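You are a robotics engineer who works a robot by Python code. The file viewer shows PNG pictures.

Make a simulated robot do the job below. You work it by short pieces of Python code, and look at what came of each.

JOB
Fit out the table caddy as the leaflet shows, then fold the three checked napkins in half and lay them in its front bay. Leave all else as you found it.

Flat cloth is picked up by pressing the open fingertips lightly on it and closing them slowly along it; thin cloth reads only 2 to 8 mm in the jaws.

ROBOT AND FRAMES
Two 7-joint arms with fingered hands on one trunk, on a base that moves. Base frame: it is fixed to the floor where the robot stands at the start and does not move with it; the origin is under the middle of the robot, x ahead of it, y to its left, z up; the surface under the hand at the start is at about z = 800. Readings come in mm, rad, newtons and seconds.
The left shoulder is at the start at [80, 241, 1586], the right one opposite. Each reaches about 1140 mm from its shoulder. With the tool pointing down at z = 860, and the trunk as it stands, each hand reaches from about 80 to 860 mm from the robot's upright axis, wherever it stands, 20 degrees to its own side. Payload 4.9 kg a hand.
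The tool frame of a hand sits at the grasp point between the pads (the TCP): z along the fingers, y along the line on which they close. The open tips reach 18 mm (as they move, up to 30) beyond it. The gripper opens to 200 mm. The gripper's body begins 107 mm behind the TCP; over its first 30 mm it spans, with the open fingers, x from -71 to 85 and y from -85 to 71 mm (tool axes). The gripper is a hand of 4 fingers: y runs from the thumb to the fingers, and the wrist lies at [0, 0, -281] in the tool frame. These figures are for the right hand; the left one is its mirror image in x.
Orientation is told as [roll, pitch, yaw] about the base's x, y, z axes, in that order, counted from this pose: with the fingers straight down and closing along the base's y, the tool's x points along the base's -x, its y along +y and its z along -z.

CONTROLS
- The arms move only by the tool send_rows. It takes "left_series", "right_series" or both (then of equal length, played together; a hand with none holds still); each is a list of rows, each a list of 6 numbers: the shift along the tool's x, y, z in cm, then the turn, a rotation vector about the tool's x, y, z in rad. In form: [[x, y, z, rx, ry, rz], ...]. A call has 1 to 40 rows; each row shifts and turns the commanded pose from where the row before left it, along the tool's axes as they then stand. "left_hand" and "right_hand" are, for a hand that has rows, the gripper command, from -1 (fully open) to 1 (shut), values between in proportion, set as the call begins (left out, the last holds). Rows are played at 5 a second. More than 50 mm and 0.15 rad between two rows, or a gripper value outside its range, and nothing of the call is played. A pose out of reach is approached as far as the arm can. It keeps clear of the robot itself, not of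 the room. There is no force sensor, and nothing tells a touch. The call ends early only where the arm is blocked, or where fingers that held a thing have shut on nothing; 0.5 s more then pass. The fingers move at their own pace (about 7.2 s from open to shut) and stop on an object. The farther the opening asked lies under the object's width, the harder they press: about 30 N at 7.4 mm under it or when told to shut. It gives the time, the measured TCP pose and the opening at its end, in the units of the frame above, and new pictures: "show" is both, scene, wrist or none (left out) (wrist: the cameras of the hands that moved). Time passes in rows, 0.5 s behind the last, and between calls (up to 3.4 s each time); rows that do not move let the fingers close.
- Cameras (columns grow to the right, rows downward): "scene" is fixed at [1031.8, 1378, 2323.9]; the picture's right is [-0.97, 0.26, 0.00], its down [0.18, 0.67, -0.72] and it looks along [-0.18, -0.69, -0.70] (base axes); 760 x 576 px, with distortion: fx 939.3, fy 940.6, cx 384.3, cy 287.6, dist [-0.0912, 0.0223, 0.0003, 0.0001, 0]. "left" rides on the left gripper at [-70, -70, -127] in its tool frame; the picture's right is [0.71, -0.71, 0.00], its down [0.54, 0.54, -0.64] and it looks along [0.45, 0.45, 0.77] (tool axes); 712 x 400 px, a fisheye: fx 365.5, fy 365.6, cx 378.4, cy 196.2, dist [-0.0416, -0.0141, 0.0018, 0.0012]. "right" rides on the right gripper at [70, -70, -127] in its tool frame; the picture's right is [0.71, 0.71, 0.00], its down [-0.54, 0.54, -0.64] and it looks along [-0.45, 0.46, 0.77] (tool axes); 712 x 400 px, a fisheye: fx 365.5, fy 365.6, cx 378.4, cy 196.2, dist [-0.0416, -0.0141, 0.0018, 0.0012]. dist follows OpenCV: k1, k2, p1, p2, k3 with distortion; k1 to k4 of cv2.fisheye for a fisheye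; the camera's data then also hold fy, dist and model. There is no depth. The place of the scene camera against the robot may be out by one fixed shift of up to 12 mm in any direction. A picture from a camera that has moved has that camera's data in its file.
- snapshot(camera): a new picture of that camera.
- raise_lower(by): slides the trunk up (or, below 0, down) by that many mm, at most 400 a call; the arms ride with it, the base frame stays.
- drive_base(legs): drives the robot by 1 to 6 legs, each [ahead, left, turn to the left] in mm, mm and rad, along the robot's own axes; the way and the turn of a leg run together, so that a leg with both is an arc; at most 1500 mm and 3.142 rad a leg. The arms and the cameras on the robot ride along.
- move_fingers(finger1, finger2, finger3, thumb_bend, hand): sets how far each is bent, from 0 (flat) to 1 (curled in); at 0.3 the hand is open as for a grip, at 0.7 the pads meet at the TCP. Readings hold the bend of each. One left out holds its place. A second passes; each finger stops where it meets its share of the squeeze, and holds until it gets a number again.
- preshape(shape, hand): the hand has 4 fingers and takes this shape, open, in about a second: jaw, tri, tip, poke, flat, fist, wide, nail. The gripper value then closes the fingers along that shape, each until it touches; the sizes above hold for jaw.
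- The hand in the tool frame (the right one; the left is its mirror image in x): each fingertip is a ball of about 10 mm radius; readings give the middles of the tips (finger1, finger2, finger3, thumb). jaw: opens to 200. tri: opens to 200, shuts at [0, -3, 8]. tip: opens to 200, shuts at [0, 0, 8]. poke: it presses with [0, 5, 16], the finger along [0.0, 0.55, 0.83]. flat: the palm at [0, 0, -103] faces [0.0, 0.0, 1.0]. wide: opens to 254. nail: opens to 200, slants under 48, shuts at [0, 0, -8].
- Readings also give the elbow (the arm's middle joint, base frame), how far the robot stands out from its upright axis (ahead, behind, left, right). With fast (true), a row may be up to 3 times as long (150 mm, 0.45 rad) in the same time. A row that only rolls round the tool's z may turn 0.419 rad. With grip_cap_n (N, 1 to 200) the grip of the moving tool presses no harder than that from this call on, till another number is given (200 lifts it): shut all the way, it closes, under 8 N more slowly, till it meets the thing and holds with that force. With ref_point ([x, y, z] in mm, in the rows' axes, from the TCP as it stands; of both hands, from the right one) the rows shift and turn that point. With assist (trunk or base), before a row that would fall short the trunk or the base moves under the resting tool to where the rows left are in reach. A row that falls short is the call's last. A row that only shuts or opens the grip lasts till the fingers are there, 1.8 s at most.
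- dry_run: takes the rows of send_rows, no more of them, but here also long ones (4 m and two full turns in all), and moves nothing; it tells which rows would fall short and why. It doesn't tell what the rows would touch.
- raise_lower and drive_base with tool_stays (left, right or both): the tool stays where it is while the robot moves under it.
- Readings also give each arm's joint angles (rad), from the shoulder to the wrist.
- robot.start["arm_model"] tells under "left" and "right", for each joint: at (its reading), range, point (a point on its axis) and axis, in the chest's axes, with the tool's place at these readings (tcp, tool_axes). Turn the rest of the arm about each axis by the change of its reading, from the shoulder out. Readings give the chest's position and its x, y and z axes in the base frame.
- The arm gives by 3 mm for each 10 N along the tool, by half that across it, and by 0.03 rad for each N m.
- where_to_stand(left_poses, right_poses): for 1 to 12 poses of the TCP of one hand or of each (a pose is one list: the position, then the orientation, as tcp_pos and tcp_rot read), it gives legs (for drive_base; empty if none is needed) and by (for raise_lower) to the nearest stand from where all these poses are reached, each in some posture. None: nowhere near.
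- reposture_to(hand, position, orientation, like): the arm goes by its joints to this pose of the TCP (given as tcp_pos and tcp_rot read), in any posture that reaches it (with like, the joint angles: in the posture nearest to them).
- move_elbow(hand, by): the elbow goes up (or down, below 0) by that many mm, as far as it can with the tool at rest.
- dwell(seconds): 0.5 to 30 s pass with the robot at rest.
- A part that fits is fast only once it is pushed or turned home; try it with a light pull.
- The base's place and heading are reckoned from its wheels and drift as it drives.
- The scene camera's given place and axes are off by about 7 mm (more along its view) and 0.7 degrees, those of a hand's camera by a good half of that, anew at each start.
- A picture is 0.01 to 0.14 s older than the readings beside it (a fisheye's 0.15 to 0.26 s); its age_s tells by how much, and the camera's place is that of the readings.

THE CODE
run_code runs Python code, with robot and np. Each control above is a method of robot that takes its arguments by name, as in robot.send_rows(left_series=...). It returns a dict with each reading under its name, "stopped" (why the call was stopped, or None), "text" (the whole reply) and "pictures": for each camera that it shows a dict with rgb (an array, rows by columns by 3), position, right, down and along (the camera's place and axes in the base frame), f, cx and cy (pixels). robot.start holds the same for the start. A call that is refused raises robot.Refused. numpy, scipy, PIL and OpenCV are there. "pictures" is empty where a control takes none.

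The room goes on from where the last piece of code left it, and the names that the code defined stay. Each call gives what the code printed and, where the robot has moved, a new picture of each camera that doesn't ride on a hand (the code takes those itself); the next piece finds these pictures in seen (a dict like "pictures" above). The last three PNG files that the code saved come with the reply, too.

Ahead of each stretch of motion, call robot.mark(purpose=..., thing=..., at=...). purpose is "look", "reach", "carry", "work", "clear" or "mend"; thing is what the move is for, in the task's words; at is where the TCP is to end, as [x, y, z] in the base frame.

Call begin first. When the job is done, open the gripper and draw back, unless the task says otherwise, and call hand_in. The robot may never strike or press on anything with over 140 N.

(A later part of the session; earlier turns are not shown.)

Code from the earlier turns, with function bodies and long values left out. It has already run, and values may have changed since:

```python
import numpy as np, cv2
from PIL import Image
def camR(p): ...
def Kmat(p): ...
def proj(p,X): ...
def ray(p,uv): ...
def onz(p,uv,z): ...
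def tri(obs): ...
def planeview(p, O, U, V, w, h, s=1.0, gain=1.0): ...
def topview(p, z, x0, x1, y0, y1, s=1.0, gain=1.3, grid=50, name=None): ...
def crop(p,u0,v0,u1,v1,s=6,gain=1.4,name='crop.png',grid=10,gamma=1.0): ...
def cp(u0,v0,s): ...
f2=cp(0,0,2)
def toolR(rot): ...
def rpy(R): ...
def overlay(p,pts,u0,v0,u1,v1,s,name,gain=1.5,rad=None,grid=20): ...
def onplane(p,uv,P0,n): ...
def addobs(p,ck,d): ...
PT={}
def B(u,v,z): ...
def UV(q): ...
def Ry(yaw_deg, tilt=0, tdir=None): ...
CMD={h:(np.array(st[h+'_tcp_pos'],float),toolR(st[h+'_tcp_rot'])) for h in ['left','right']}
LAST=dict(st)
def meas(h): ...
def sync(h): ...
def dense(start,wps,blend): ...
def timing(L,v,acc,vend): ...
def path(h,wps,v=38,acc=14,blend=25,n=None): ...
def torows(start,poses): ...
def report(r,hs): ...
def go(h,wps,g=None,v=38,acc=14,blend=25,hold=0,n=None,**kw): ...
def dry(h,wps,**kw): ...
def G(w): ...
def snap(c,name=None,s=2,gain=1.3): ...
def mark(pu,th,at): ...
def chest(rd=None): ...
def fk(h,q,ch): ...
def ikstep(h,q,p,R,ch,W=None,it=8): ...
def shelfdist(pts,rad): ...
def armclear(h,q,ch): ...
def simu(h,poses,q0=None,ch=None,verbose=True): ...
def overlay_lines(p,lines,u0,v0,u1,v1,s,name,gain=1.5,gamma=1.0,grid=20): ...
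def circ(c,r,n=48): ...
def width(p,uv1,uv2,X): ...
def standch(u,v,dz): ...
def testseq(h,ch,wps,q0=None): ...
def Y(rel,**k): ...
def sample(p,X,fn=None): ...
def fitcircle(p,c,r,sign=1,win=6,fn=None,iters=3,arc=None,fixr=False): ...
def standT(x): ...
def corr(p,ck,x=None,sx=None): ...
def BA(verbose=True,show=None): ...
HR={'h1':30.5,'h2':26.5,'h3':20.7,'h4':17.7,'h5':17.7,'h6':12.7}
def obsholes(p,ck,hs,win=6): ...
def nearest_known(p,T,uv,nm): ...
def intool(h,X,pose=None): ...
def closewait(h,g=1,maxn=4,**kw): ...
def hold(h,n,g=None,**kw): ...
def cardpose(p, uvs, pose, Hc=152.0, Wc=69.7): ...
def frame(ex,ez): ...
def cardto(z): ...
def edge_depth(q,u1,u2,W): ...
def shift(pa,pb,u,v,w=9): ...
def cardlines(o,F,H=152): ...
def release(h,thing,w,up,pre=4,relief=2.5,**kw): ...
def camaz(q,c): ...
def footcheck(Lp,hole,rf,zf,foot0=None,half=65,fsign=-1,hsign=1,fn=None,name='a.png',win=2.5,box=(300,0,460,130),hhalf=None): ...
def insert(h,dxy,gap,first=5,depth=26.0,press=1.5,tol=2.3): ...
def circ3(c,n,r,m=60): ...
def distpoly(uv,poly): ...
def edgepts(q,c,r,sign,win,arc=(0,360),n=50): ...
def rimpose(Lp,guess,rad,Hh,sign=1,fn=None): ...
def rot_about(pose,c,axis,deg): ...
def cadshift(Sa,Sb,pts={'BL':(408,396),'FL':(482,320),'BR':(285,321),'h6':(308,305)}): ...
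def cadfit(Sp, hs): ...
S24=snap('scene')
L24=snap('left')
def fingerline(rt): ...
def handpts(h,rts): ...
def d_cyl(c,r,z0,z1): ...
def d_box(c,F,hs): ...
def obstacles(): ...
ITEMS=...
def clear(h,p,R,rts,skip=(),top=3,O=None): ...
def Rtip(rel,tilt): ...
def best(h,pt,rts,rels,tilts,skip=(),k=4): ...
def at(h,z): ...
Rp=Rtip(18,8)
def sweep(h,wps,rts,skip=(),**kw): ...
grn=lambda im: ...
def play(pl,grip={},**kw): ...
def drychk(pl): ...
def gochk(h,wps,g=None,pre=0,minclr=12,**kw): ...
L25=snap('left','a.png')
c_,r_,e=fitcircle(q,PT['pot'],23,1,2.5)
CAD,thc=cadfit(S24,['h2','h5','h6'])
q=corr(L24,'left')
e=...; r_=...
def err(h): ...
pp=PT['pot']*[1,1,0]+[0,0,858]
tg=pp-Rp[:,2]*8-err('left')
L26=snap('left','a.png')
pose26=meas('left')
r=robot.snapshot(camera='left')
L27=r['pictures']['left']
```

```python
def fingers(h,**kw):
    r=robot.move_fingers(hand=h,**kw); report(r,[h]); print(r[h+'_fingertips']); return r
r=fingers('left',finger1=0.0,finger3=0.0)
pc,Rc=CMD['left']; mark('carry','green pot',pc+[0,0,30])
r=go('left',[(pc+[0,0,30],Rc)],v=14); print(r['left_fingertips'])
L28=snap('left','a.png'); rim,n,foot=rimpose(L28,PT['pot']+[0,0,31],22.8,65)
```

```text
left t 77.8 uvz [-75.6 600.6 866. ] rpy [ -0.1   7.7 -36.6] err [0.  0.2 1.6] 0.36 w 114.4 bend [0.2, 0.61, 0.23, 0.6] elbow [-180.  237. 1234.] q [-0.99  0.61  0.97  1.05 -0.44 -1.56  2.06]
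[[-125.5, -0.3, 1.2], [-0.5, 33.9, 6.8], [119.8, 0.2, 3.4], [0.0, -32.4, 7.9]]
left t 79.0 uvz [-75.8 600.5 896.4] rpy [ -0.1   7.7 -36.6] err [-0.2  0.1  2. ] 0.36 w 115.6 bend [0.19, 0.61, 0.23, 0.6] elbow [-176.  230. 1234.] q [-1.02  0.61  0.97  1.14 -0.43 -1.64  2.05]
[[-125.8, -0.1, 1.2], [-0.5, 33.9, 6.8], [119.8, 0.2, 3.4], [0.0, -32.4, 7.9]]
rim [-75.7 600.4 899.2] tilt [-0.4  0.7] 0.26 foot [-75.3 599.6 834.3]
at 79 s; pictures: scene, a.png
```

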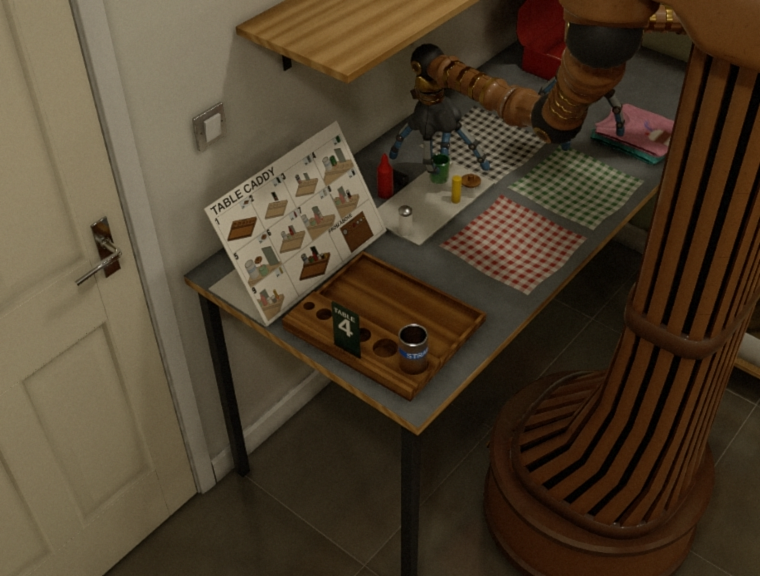

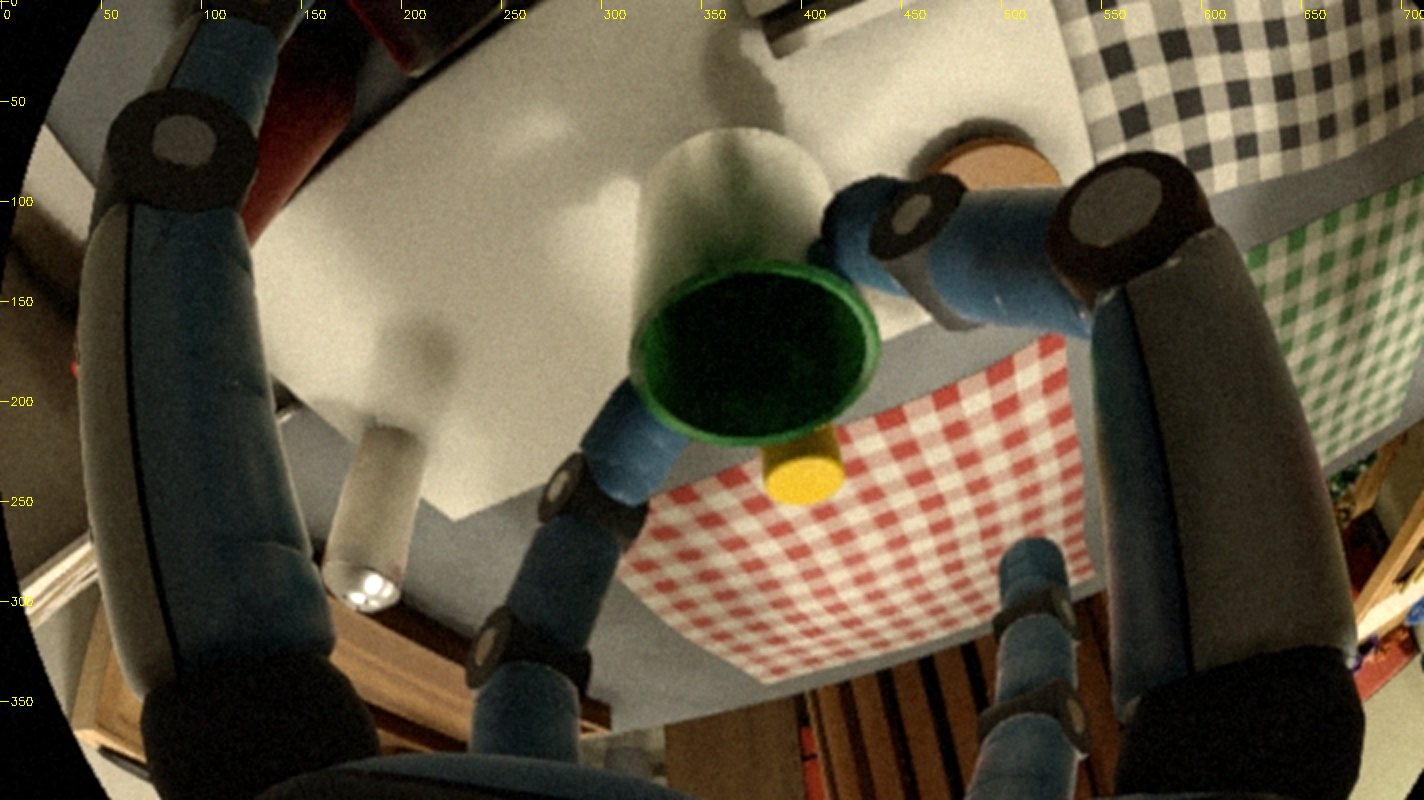

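```python
def held(h,X,pose=None):
    p,R=pose or meas(h); return R.T@(np.array(X)-p)
footT=held('left',[*PT['pot'][:2],803],pose26); print(footT)
def placepose(hole,z,R,fT): return at(hole,z)-R@fT
ITEMS.pop('pot',None)
over=placepose('h2',870,Rp,footT)+B(55,0,0)
wp=[(B(-72,585,952),Rp),(B(-130,490,950),Rtip(18,6)),(B(-330,420,925),Rtip(18,6)),(over,Rp)]
sweep('left',wp,[110,34,110,34],v=15); sweep('left',wp,[None,34,None,34],v=15)
mark('carry','green pot',over); r=gochk('left',wp,grip_cap_n=14); print(r['left_fingertips'])
```

```text
[-7.35539874 -0.1739015  62.67968919]
sweep min ((21.4, 'salt', 'f1'), [-247.0, 449.0, 935.0])
sweep min ((24.7, 'nozzle', 'f1'), [-102.0, 536.0, 951.0])
sim rows 20 clr 26 err 0.0
left t 84.2 uvz [-555.2  337.7  932.1] rpy [  0.    7.6 -36.4] err [ 0.3 -1.2 -1. ] 0.5 w 125.4 bend [0.13, 0.61, 0.17, 0.6] elbow [-653.  -34. 1232.] q [-1.12 -0.71  1.    2.04  0.65 -1.71  2.16]
[[-136.4, -0.1, -6.4], [-0.5, 33.9, 6.8], [128.7, -0.5, -0.5], [0.0, -32.4, 7.9]]
at 84 s; pictures: scene
```

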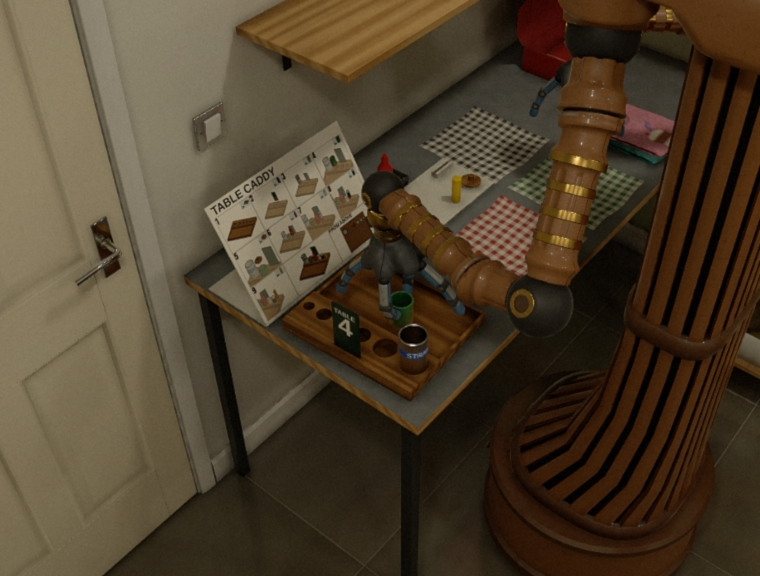

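```python
hovp=placepose('h2',838,Rp,footT)
wp=[(placepose('h2',858,Rp,footT),Rp),(hovp,Rp)]
sweep('left',wp,[None,34,None,34],v=5,blend=10)
for z in [838,820,812,805]: print(z,clear('left',placepose('h2',z,Rp,footT),Rp,[None,40,None,40]))
mark('carry','green pot',hovp); r=gochk('left',wp,v=20,blend=10,grip_cap_n=30); print(r['left_fingertips'])
```

```text
sweep min ((11.2, 'card', 'f1'), [-611.0, 339.0, 901.0])
838 [(11.2, 'card', 'f1'), (24.2, 'tin', 'f3'), (49.9, 'block', 'f1')]
820 [(11.2, 'card', 'f1'), (11.4, 'tin', 'f3'), (31.9, 'block', 'f1')]
812 [(5.7, 'tin', 'f3'), (11.2, 'card', 'f1'), (23.9, 'block', 'f1')]
805 [(0.8, 'tin', 'f3'), (8.7, 'card', 'palm'), (16.9, 'block', 'f1')]
sim rows 6 clr 190 err 0.0
left t 85.6 uvz [-609.7  338.1  899.9] rpy [ -0.1   7.8 -36.4] err [ 0.8 -0.7 -1.2] 0.42 w 129.8 bend [0.02, 0.61, 0.0, 0.6] elbow [-663.  -37. 1240.] q [-1.13 -0.73  1.05  1.91  0.69 -1.62  2.05]
[[-140.6, 0.1, -8.8], [-0.5, 33.9, 6.8], [139.6, -0.3, -9.3], [0.0, -32.4, 7.9]]
at 86 s; pictures: scene
```

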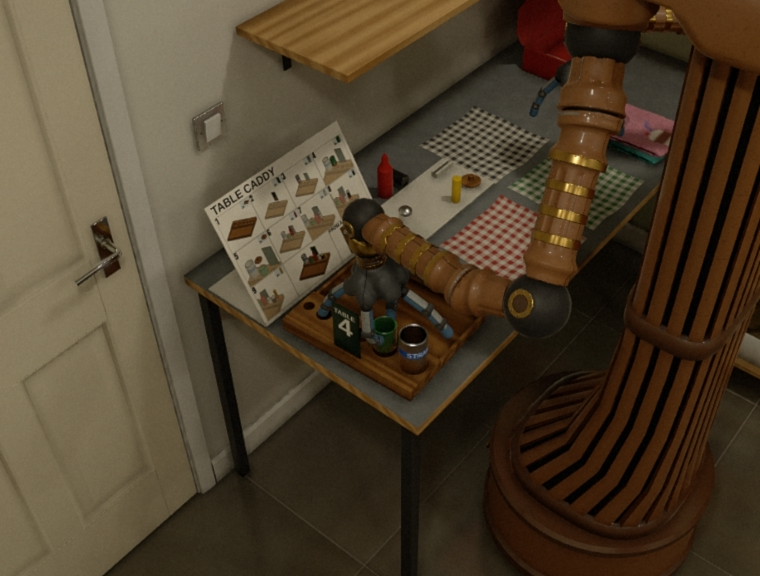

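```python
L29=snap('left','b.png'); S29=snap('scene'); crop(S29,310,260,480,400,6,1.9,'c.png')
p_,R_=meas('left'); f0=p_+R_@footT; print('foot by grip',UV(f0).round(1),'hole model',UV(CAD['h2']).round(1))
rim,n,foot=rimpose(L29,f0+[0,0,65],22.8,65)
HR['h2']=26.8
ch_,cf=footcheck(L29,'h2',25.3,f0[2],foot0=f0,fsign=0,box=(300,20,450,140))
for h in ['h3','h4']:
    hc,r_,e=fitcircle(corr(L29,'left'),CAD[h],HR[h],1,4); print(h,UV(hc-CAD[h]).round(1),round(r_,1),round(e,2))
```

```text
foot by grip [-609.   337.1  836.8] hole model [-609.9  337.5  830.9]
rim [-609.7  337.7  902.6] tilt [0.2 0.7] 0.21 foot [-609.9  336.9  837.6]
hole [-609.5  338.5  830.9] vs model [0.5 0.9 0. ] 0.2 foot [-610.9  334.9  836.8] 0.34 need [ 1.4  3.6 -5.9]
h3 [0.7 0.3 0. ] 21.0 0.2
h4 [1.  1.4 0. ] 17.8 0.75
at 86 s; pictures: b.png, c.png, a.png
```

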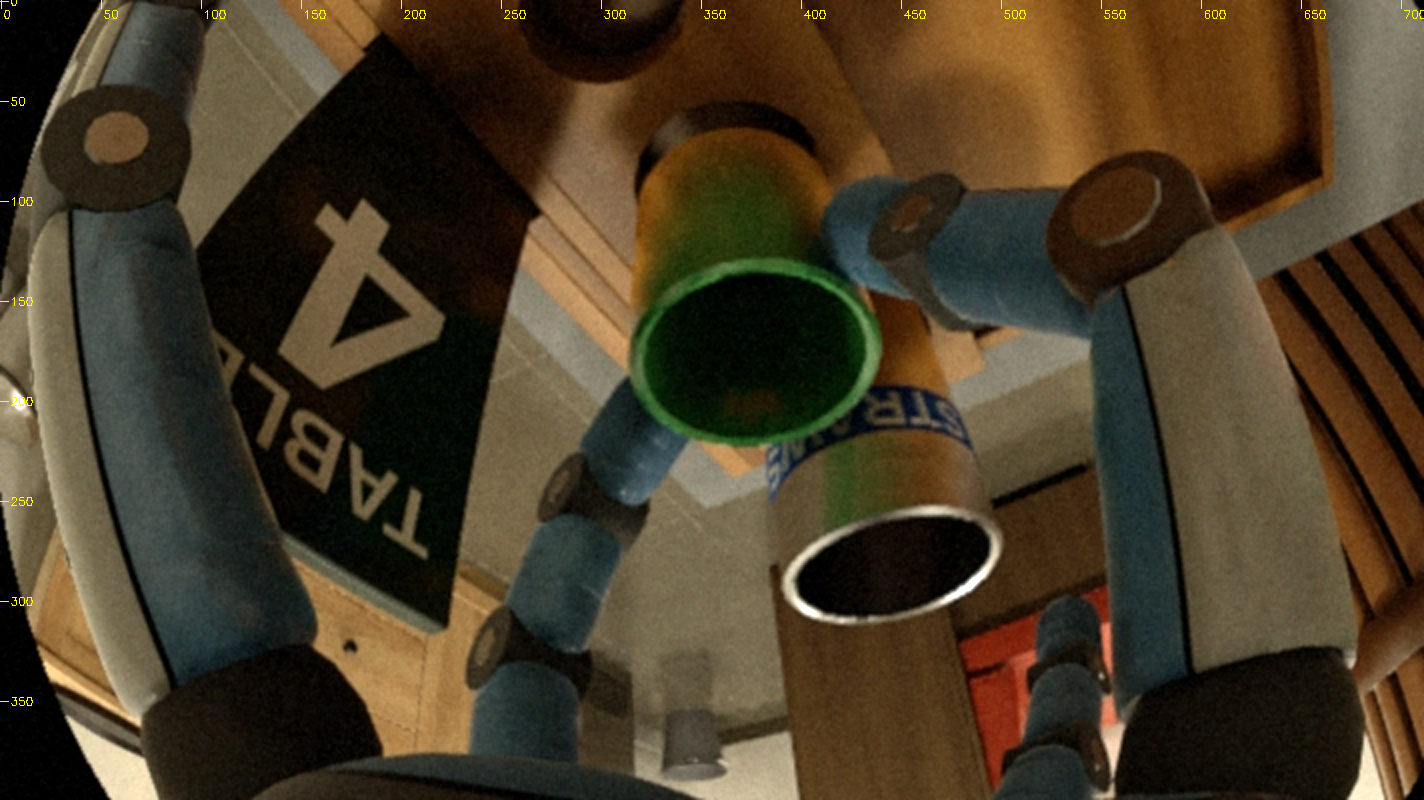

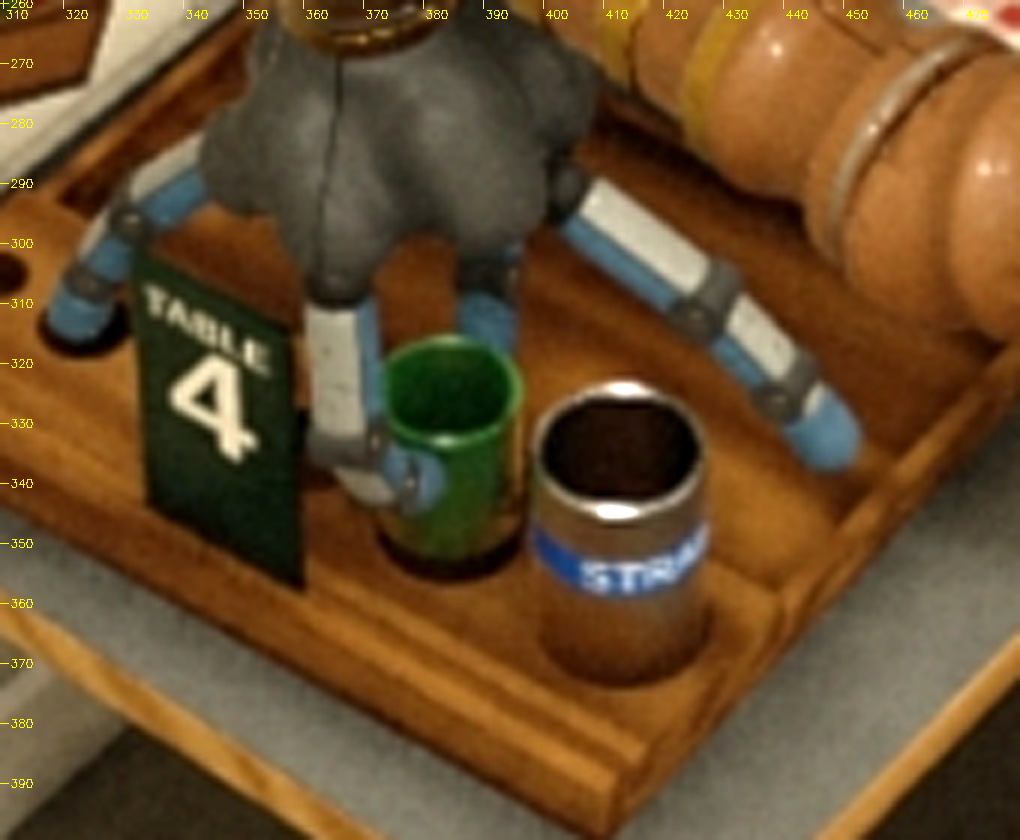

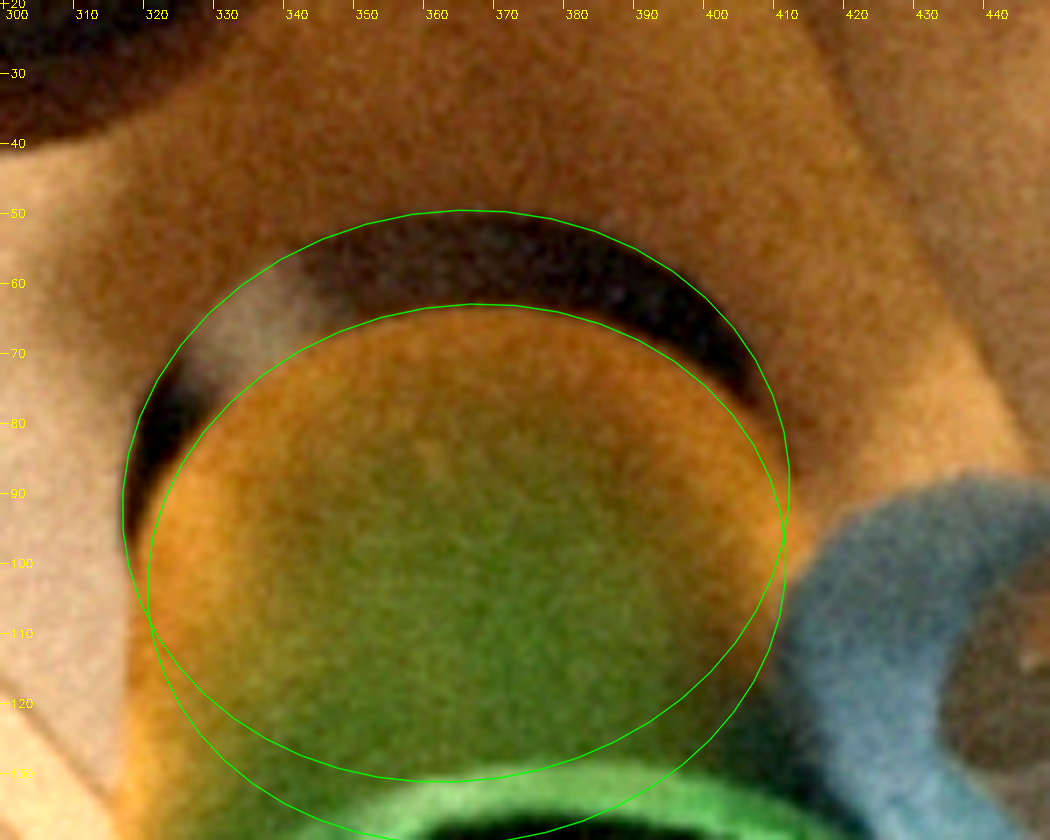

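```python
q=corr(L26,'left'); az=camaz(q,PT['pot']); print('bias of foot arc',UV(fitcircle(q,[*PT['pot'][:2],803],25.3,0,3,arc=(az-60,az+60),fixr=True)[0]-PT['pot']).round(1))
def insert(h,dxy,steps,tol=2.0,v=6):
    pc,Rc=CMD[h]; d=np.array([dxy[0],dxy[1],0]); e0=err(h)[2]; f0=np.array(LAST[h+'_fingertips'])
    for i,s in enumerate(steps):
        r=go(h,([(pc+d-[0,0,2],Rc)] if i==0 else [])+[(pc+d-[0,0,s],Rc)],v=v,blend=1)
        de=err(h)[2]-e0; print('  step',s,'dz err',round(de,1),'tips moved',np.abs(np.array(r[h+'_fingertips'])-f0).max().round(1))
        if de>tol: return False
    return True
mark('carry','green pot',CMD['left'][0]-[0,0,28])
ok=insert('left',B(0,0.5,0),[12,19])
L30=snap('left','a.png'); rim,n,foot=rimpose(L30,meas('left')[0]+[0,0,3],22.8,65)
```

```text
bias of foot arc [ -1.9  -2.4 -64.1]
left t 86.5 uvz [-609.8  338.2  888.2] rpy [ -0.1   7.7 -36.4] err [ 0.8 -1.2 -0.9] 0.49 w 129.8 bend [0.02, 0.61, 0.0, 0.6] elbow [-660.  -35. 1237.] q [-1.13 -0.72  1.04  1.88  0.67 -1.6   2.04]
  step 12 dz err 0.3 tips moved 1.5
left t 87.2 uvz [-610.4  338.7  880.8] rpy [ -0.1   7.7 -36.4] err [ 0.2 -0.6 -1.3] 0.49 w 129.8 bend [0.02, 0.61, 0.0, 0.6] elbow [-657.  -34. 1235.] q [-1.13 -0.72  1.04  1.86  0.67 -1.59  2.03]
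  step 19 dz err -0.1 tips moved 1.4
rim [-610.5  338.1  883.5] tilt [0.3 0.9] 0.16 foot [-610.9  337.1  818.5]
at 87 s; pictures: scene, a.png
```

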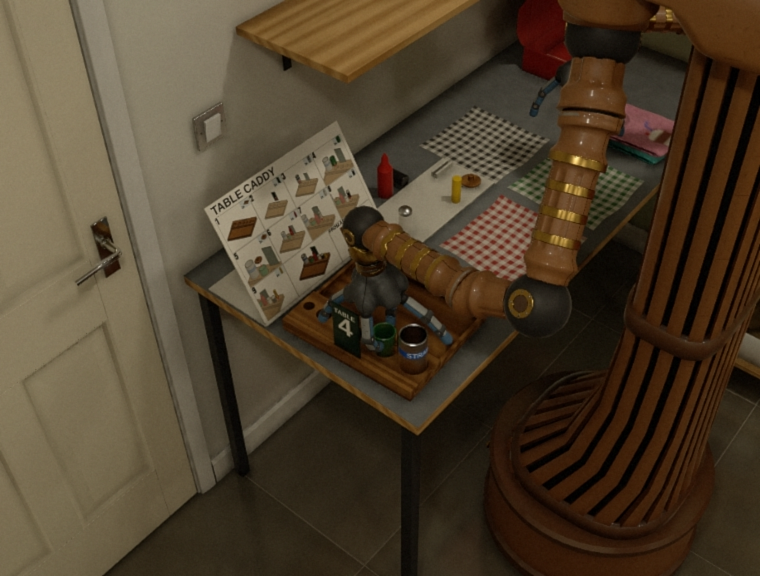

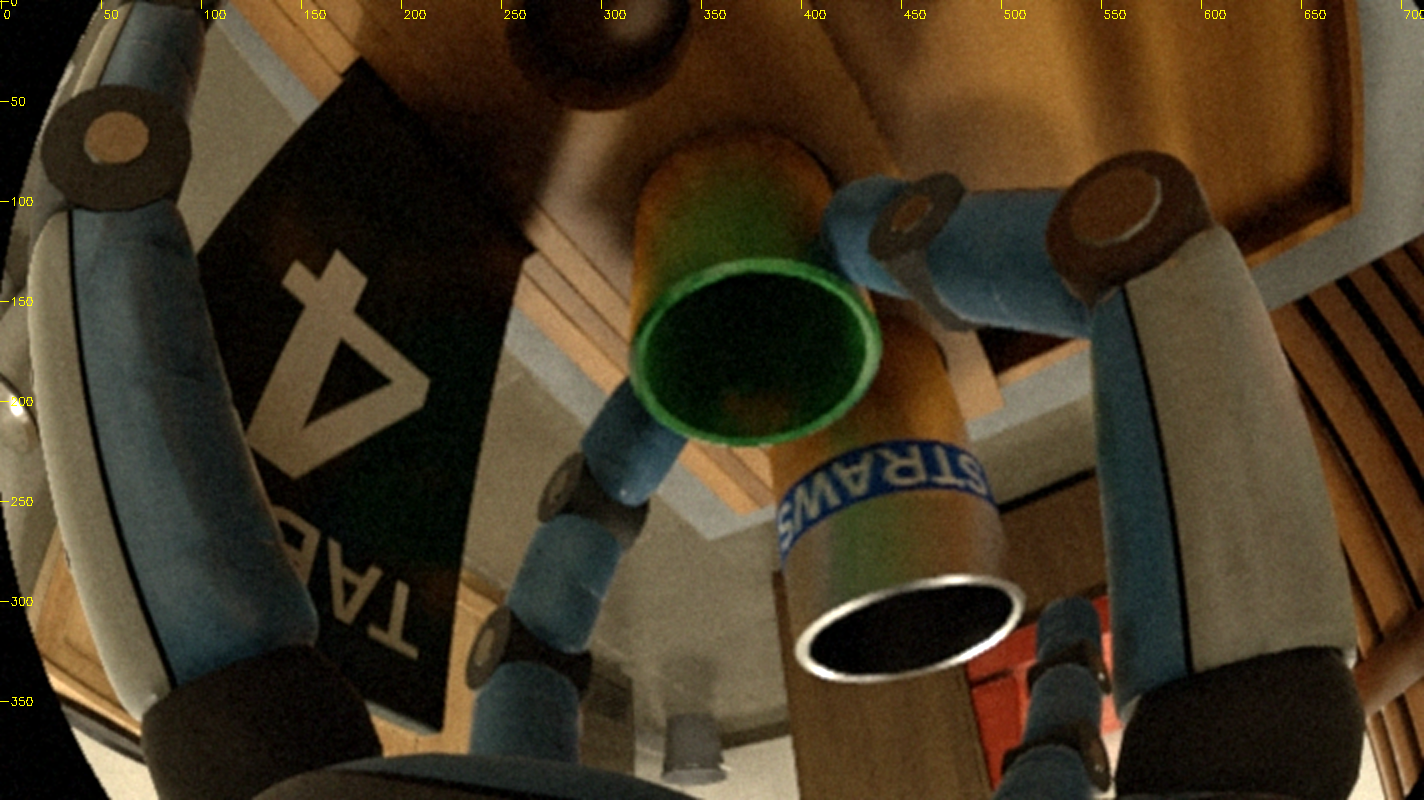

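```python
ok=insert('left',B(0.3,0,0),[10])
assert ok
mark('clear','green pot',CMD['left'][0]+[0,0,70])
r=fingers('left',finger2=0.57,thumb_bend=0.57)
L31=snap('left','a.png'); rim,n,foot=rimpose(L31,at('h2',871),22.8,65)
```

```text
left t 88.1 uvz [-609.3  338.6  870.7] rpy [ -0.1   7.8 -36.4] err [ 0.9 -0.7 -1.4] 0.42 w 129.8 bend [0.02, 0.61, 0.0, 0.6] elbow [-657.  -32. 1235.] q [-1.14 -0.72  1.03  1.84  0.66 -1.57  2.03]
  step 10 dz err -0.1 tips moved 0.0
left t 89.1 uvz [-609.5  338.6  871.3] rpy [ -0.1   7.7 -36.4] err [ 0.8 -0.8 -0.8] 0.49 w 133.0 bend [0.02, 0.56, 0.0, 0.56] elbow [-657.  -32. 1235.] q [-1.13 -0.72  1.03  1.84  0.66 -1.57  2.03]
[[-140.6, 0.1, -8.8], [-0.4, 45.2, 7.9], [141.0, 0.0, -10.6], [0.1, -45.0, 8.2]]
rim [-608.1  343.5  876.3] tilt [ 0.3 -3.1] 0.57 foot [-608.4  347.   811.4]
at 89 s; pictures: scene, a.png
```

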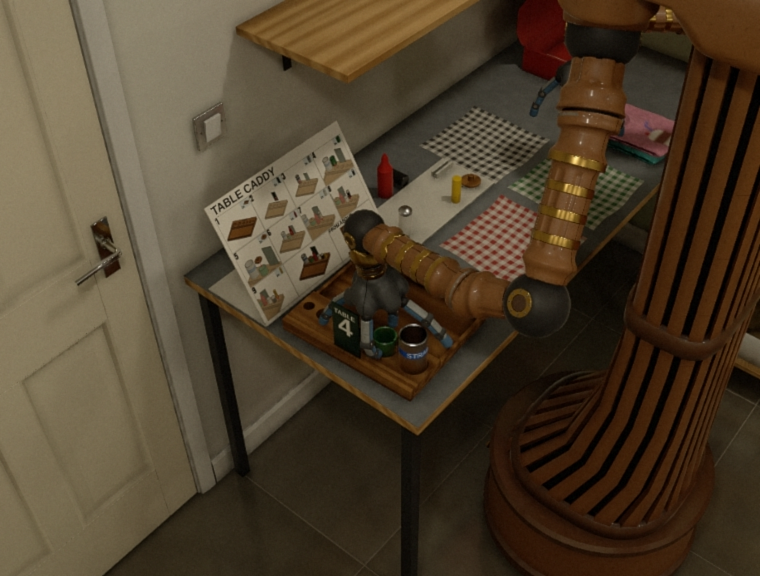

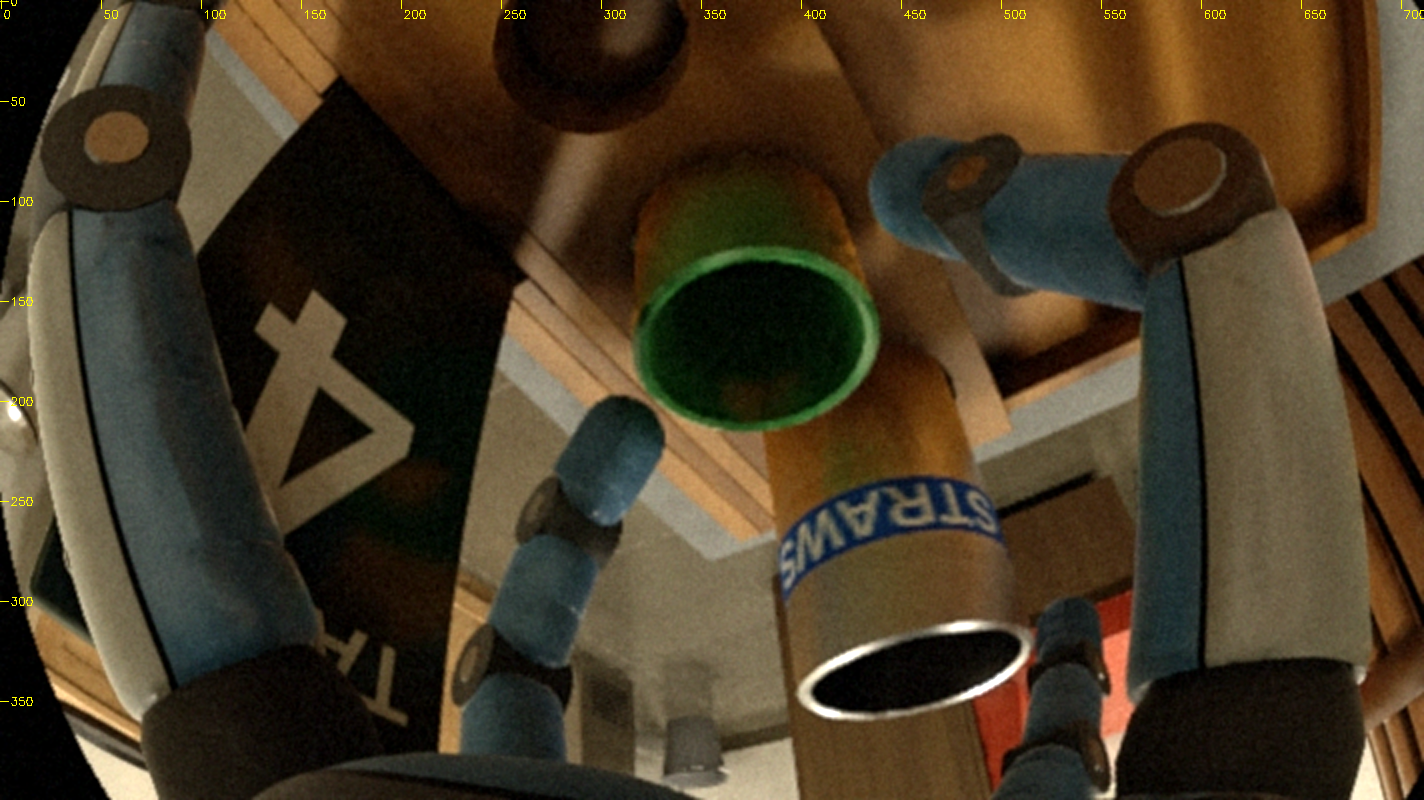

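```python
q=corr(L31,'left'); c_,r_,e=fitcircle(q,at('h2',870),22.8,1,3); print('pot rim',UV(c_).round(1),r_,e); potrim=c_
ITEMS['pot']=(CAD['h2'],25.5,871)
pc,Rc=CMD['left']
Rl=Rtip(-20,8); kn=PT['lid']*[1,1,0]+[0,0,828.5]; kn=(kn+B(-8.8,548.4,828.5))/2
print(clear('left',kn-Rl[:,2]*8,Rl,[None,27,None,27],skip=['lid','knob'],top=4))
hovl=kn-Rl[:,2]*8+[0,0,35]
w1=[(pc+[0,0,45],Rc),(pc+B(70,10,65),Rc)]
sweep('left',w1,[None,45,None,45],v=5,blend=12,skip=['pot'])
mark('clear','green pot',w1[-1][0])
wp=w1+[(B(-330,420,928),Rtip(0,6)),(B(-60,500,930),Rl),(hovl+B(0,-10,35),Rl),(hovl,Rl)]
sweep('left',wp,[None,40,None,40],v=8,blend=15,skip=['pot'])
r=gochk('left',w1,blend=12)
mark('reach','lid',hovl); r=gochk('left',wp[2:],g=G(36),blend=20); print(r['left_fingertips'])
```

```text
pot rim [-609.   338.1  870. ] 22.737524225620263 0.1798302855123879
[(15.9, 'table', 'f1'), (22.0, 'holder', 'f1'), (24.7, 'must', 'f2'), (130.8, 'ket', 'f2')]
sweep min ((6.3, 'tin', 'f3'), [-610.0, 339.0, 876.0])
sweep min ((7.6, 'tin', 'f3'), [-610.0, 339.0, 878.0])
sim rows 7 clr 170 err 0.0
left t 90.9 uvz [-539.6  348.8  936.1] rpy [ -0.1   7.7 -36.4] err [ 0.6 -0.5 -1. ] 0.49 w 133.0 bend [0.02, 0.56, 0.0, 0.56] elbow [-649.  -21. 1226.] q [-1.16 -0.68  1.02  2.04  0.65 -1.74  2.19]
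sim rows 20 clr 51 err 0.0
left t 96.7 uvz [ -7.5 548.5 872.8] rpy [ -0.3   7.8 -74.4] err [ 0.4 -0.2  1.4] 0.48 w 35.6 bend [0.0, 0.63, 0.0, 0.63] elbow [-143.  203. 1243.] q [-1.17  0.65  1.04  1.04 -0.55 -1.57  1.54]
[[-145.9, 0.6, -13.2], [0.0, 28.1, 8.6], [146.4, 0.2, -12.6], [0.3, -27.3, 7.8]]
at 97 s; pictures: scene
```

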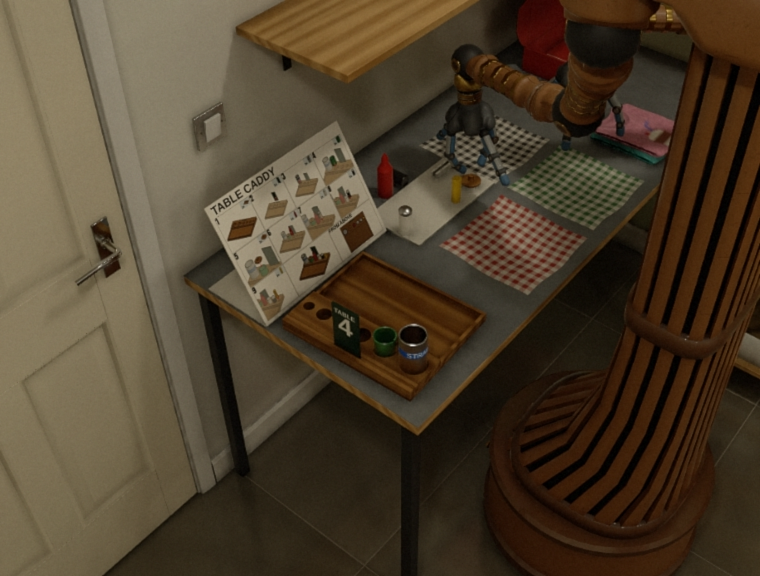

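```python
L32=snap('left','a.png'); q=corr(L32,'left'); S32=snap('scene')
org=lambda im:im[...,0]-im[...,2]
c_,r_,e=fitcircle(q,PT['lid'],26,-1,3,fn=lambda im:(im[...,0]-im[...,2])/(im.sum(2)+30)); print(UV(c_).round(1),r_,e)
overlay_lines(q,[circ(PT['lid'],26),circ(kn*[1,1,0]+[0,0,833.6],6.8)],300,30,460,170,7,'b.png',1.4)
```

```text
[ -8.7 547.2 816.3] 27.620933220632285 0.19924900380746813
at 97 s; pictures: a.png, b.png
```

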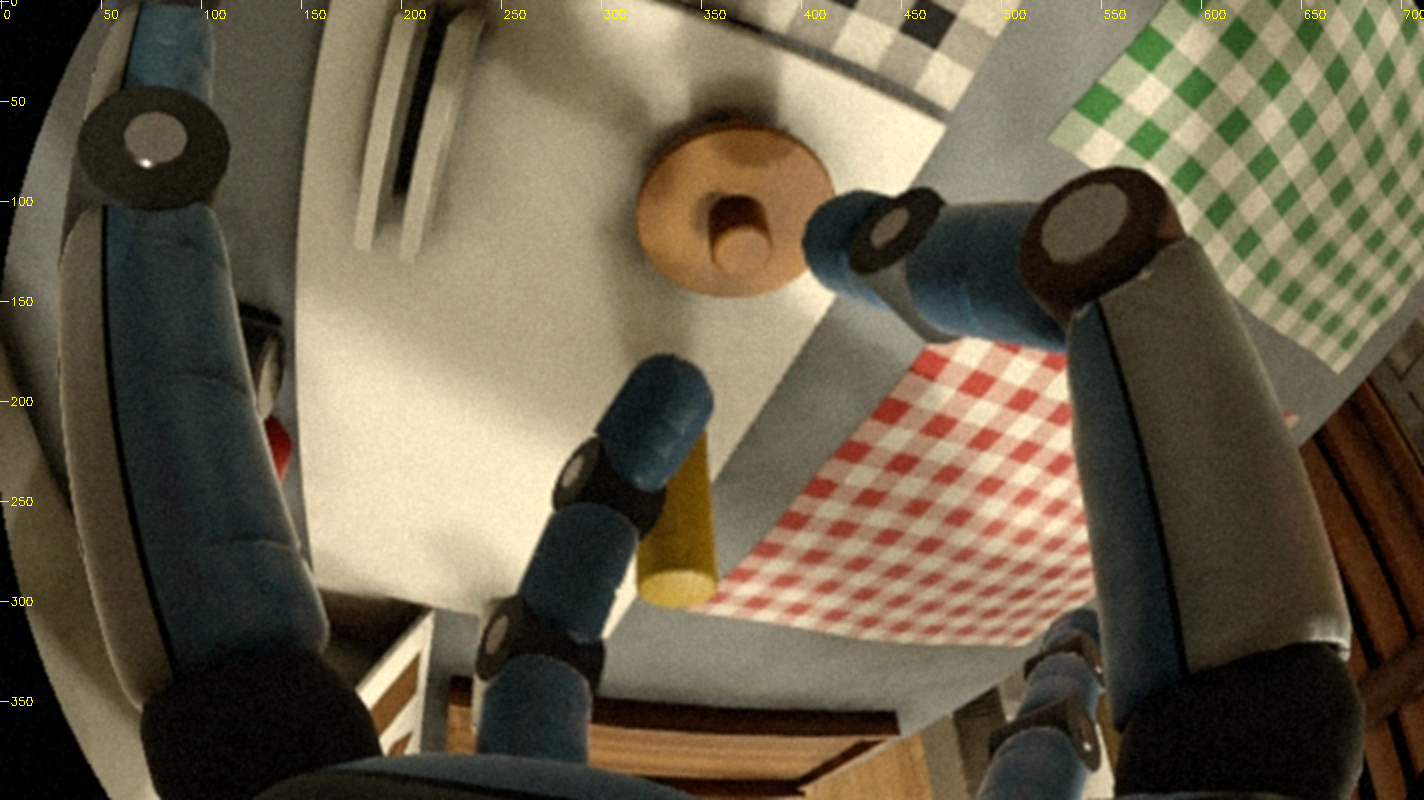

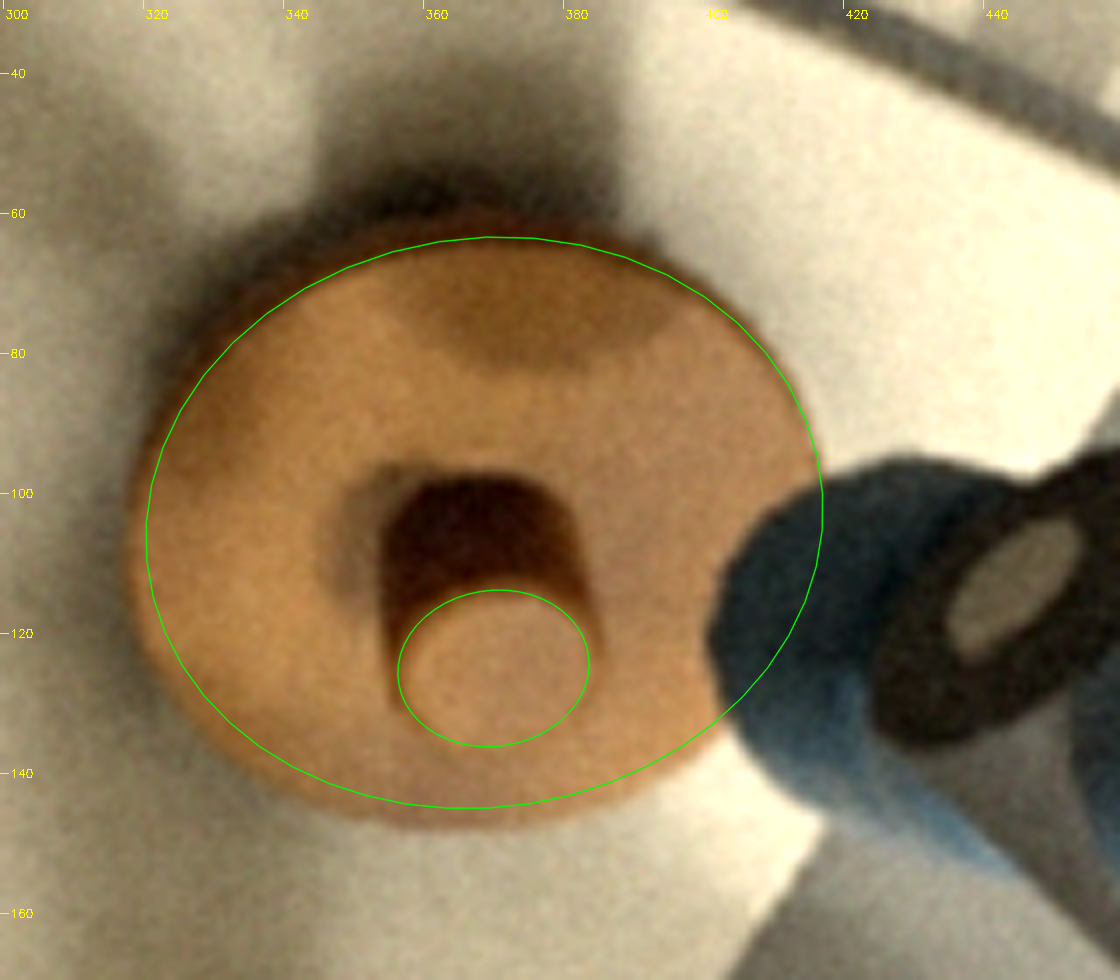

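```python
kn=B(-8.6,547.4,829.5); tg=kn-Rl[:,2]*8-err('left')
mark('reach','lid',tg); r=gochk('left',[(tg,Rl)],v=18,g=G(30))
print(UV(meas('left')[0]+meas('left')[1][:,2]*8-kn).round(1))
tg=kn-Rl[:,2]*8-err('left')
r=play({'left':[(tg,Rl)]*5},{'left':1},grip_cap_n=14); print(r['left_fingertips'])
assert 9<r['left_grip_width']<18
pose33=meas('left'); L33=snap('left')
lidT=held('left',B(-8.6,547.4,803),pose33)   # bottom of the lid's plug
pc,Rc=CMD['left']; mark('carry','lid',pc+[0,0,30]); r=go('left',[(pc+[0,0,30],Rc)],v=14)
L34=snap('left')
Image.fromarray(np.hstack([crop(p,290,60,470,240,4,1.4,None,20) for p in [L33,L34]])).save('a.png')
```

```text
sim rows 4 clr 96 err 0.0
left t 97.7 uvz [ -7.7 549.4 839.4] rpy [ -0.3   7.8 -74.5] err [1.  0.8 3.4] 0.44 w 30.0 bend [0.0, 0.64, 0.0, 0.64] elbow [-148.  218. 1246.] q [-1.11  0.66  1.02  0.92 -0.56 -1.48  1.56]
[0.6 0.9 2. ]
left t 99.2 uvz [ -7.3 549.2 838.3] rpy [ -0.4   7.6 -74.5] err [1.9 1.5 4.2] 0.62 w 15.2 bend [0.13, 0.69, 0.13, 0.67] elbow [-149.  217. 1245.] q [-1.11  0.66  1.02  0.92 -0.56 -1.48  1.56]
[[-133.9, -0.6, -3.5], [1.2, 15.8, 6.2], [134.8, 0.6, -3.9], [0.1, -12.8, 6.9]]
left t 100.5 uvz [ -8.9 548.1 865.5] rpy [ -0.3   7.8 -74.4] err [0.3 0.5 1.4] 0.52 w 14.0 bend [0.24, 0.68, 0.26, 0.68] elbow [-146.  205. 1242.] q [-1.16  0.64  1.02  1.03 -0.54 -1.56  1.54]
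at 100 s; pictures: scene, a.png
```

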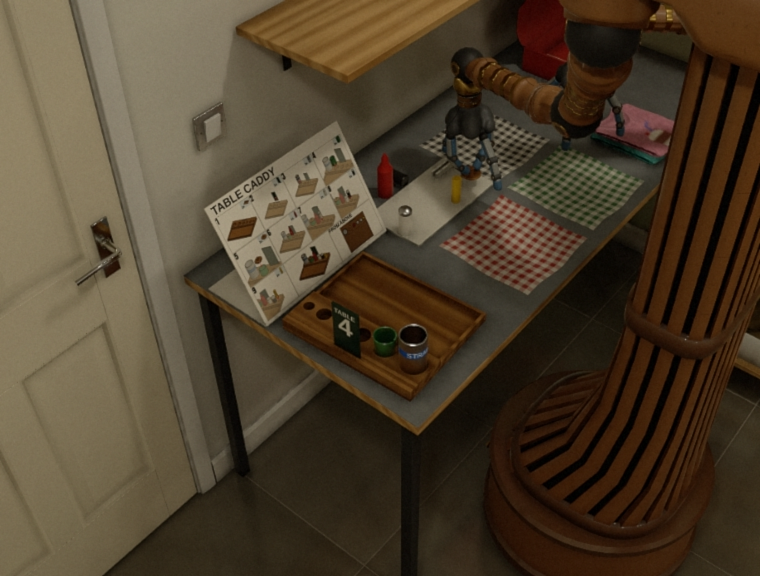

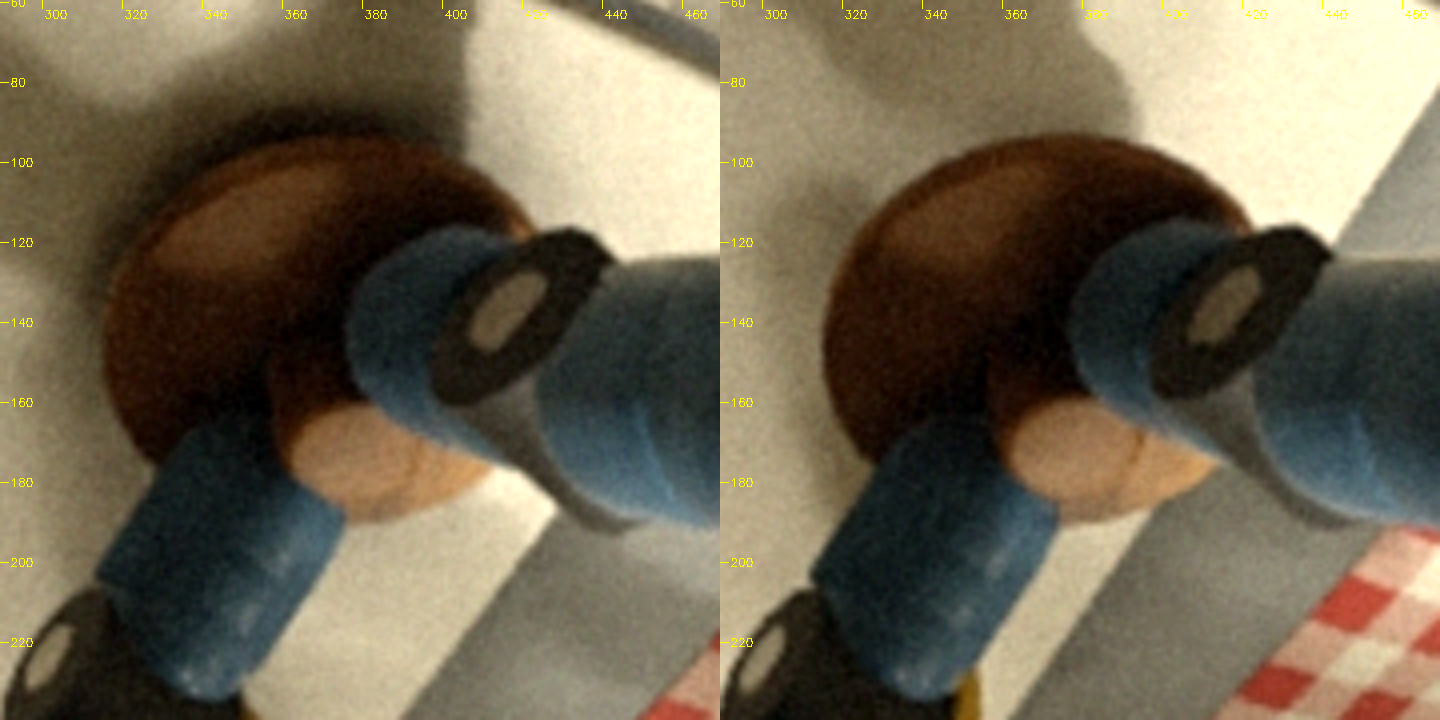

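```python
print(lidT,held('left',B(-8.6,547.4,830),pose33),LAST['left_fingertips'])
sat=lambda im:(im[...,0]-im[...,2])/(im.sum(2)+30)
def lidfit(Lp,pose,dz):
    q=corr(Lp,'left'); c=pose[0]+pose[1]@lidT+[0,0,dz]; az=camaz(q,c)
    c_,r_,e=fitcircle(q,c,26.5,1,3,arc=(az-40,az+110)); print(UV(c_-c).round(1),round(r_,1),round(e,2)); return c_
lidfit(L34,meas('left'),13)
q=corr(L32,'left'); az=camaz(q,kn)
for z in [813,816,819]: print(z,[np.round(x,1) for x in (lambda t:(UV(t[0]),t[1],t[2]))(fitcircle(q,B(-8.6,547.4,z),26.5,-1,3,fn=sat,arc=(az+100,az+260)))])
Rl2=Rtip(15,8)
hov=potrim*[1,1,0]+[0,0,879]-Rl2@lidT
wp=[(B(-5,530,925),Rl),(B(-60,470,935),Rl),(B(-330,410,928),Rtip(0,8)),(hov+B(60,0,25),Rl2),(hov+B(0,0,18),Rl2),(hov,Rl2)]
sweep('left',wp,[None,15,None,15],v=8,blend=15,skip=['lid','knob']);sweep('left',wp,[116,15,116,15],v=8,blend=15,skip=['lid','knob'])
print(clear('left',hov-[0,0,21],Rl2,[None,22,None,22],skip=['pot']),clear('left',hov-[0,0,21],Rl2,[110,22,110,22],skip=['pot']))
```

```text
[-2.54893927  0.88439399 35.26817993] [1.03148322 0.69706467 8.50728528] [[-117.8, -0.8, 5.4], [0.3, 15.8, 6.9], [114.2, 0.4, 6.1], [-0.2, -14.8, 7.6]]
[0.9 0.5 0. ] 27.5 0.26
813 [array([-11.3, 546. , 813. ]), np.float64(27.5), np.float64(0.1)]
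816 [array([ -9.7, 547. , 816. ]), np.float64(27.0), np.float64(0.0)]
819 [array([ -8., 548., 819.]), np.float64(26.6), np.float64(0.0)]
sweep min ((16.9, 'card', 'f2'), [-609.0, 341.0, 914.0])
sweep min ((4.2, 'tin', 'f3'), [-609.0, 341.0, 914.0])
[(15.2, 'card', 'f2'), (16.8, 'tin', 'f3'), (42.1, 'block', 'f1')] [(-8.2, 'tin', 'f3'), (15.2, 'card', 'f2'), (28.8, 'block', 'f1')]
at 100 s; pictures: none, as the robot has not moved
```

```python
mark('carry','lid',hov); r=gochk('left',wp,blend=15,grip_cap_n=30); print(r['left_fingertips'])
```

```text
sim rows 23 clr 50 err 0.0
left t 106.2 uvz [-608.2  339.6  913. ] rpy [ -0.4   7.9 -39.7] err [ 0.6 -1.1 -1.3] 0.41 w 14.6 bend [0.27, 0.69, 0.26, 0.67] elbow [-642.  -38. 1225.] q [-1.09 -0.68  1.08  1.94  0.64 -1.7   1.95]
[[-114.3, -0.3, 6.6], [-0.2, 15.3, 5.9], [115.6, 0.1, 7.9], [-0.4, -12.9, 6.6]]
at 106 s; pictures: scene
```

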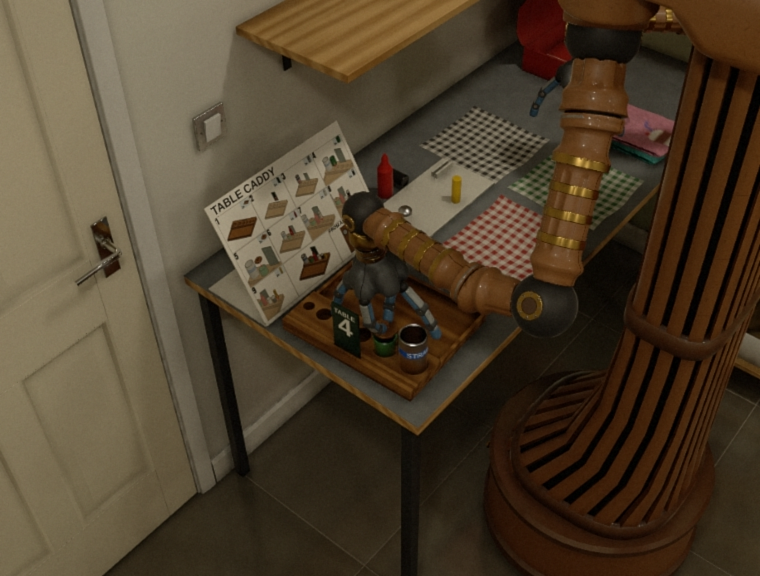

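```python
L35=snap('left','a.png',gain=1.6); S35=snap('scene'); crop(S35,340,290,440,380,9,2.0,'c.png')
q=corr(L35,'left'); p_,R_=meas('left'); lb=p_+R_@lidT; print('lid by grip',UV(lb).round(1),'pot',UV(potrim).round(1))
overlay_lines(q,[circ(potrim,25.5),circ(lb+[0,0,15],26.7),circ(lb+[0,0,11],26.7)],290,40,470,210,6,'b.png',2.2,0.8)
```

```text
lid by grip [-608.2  337.2  877.7] pot [-609.   338.1  870. ]
at 106 s; pictures: a.png, c.png, b.png
```

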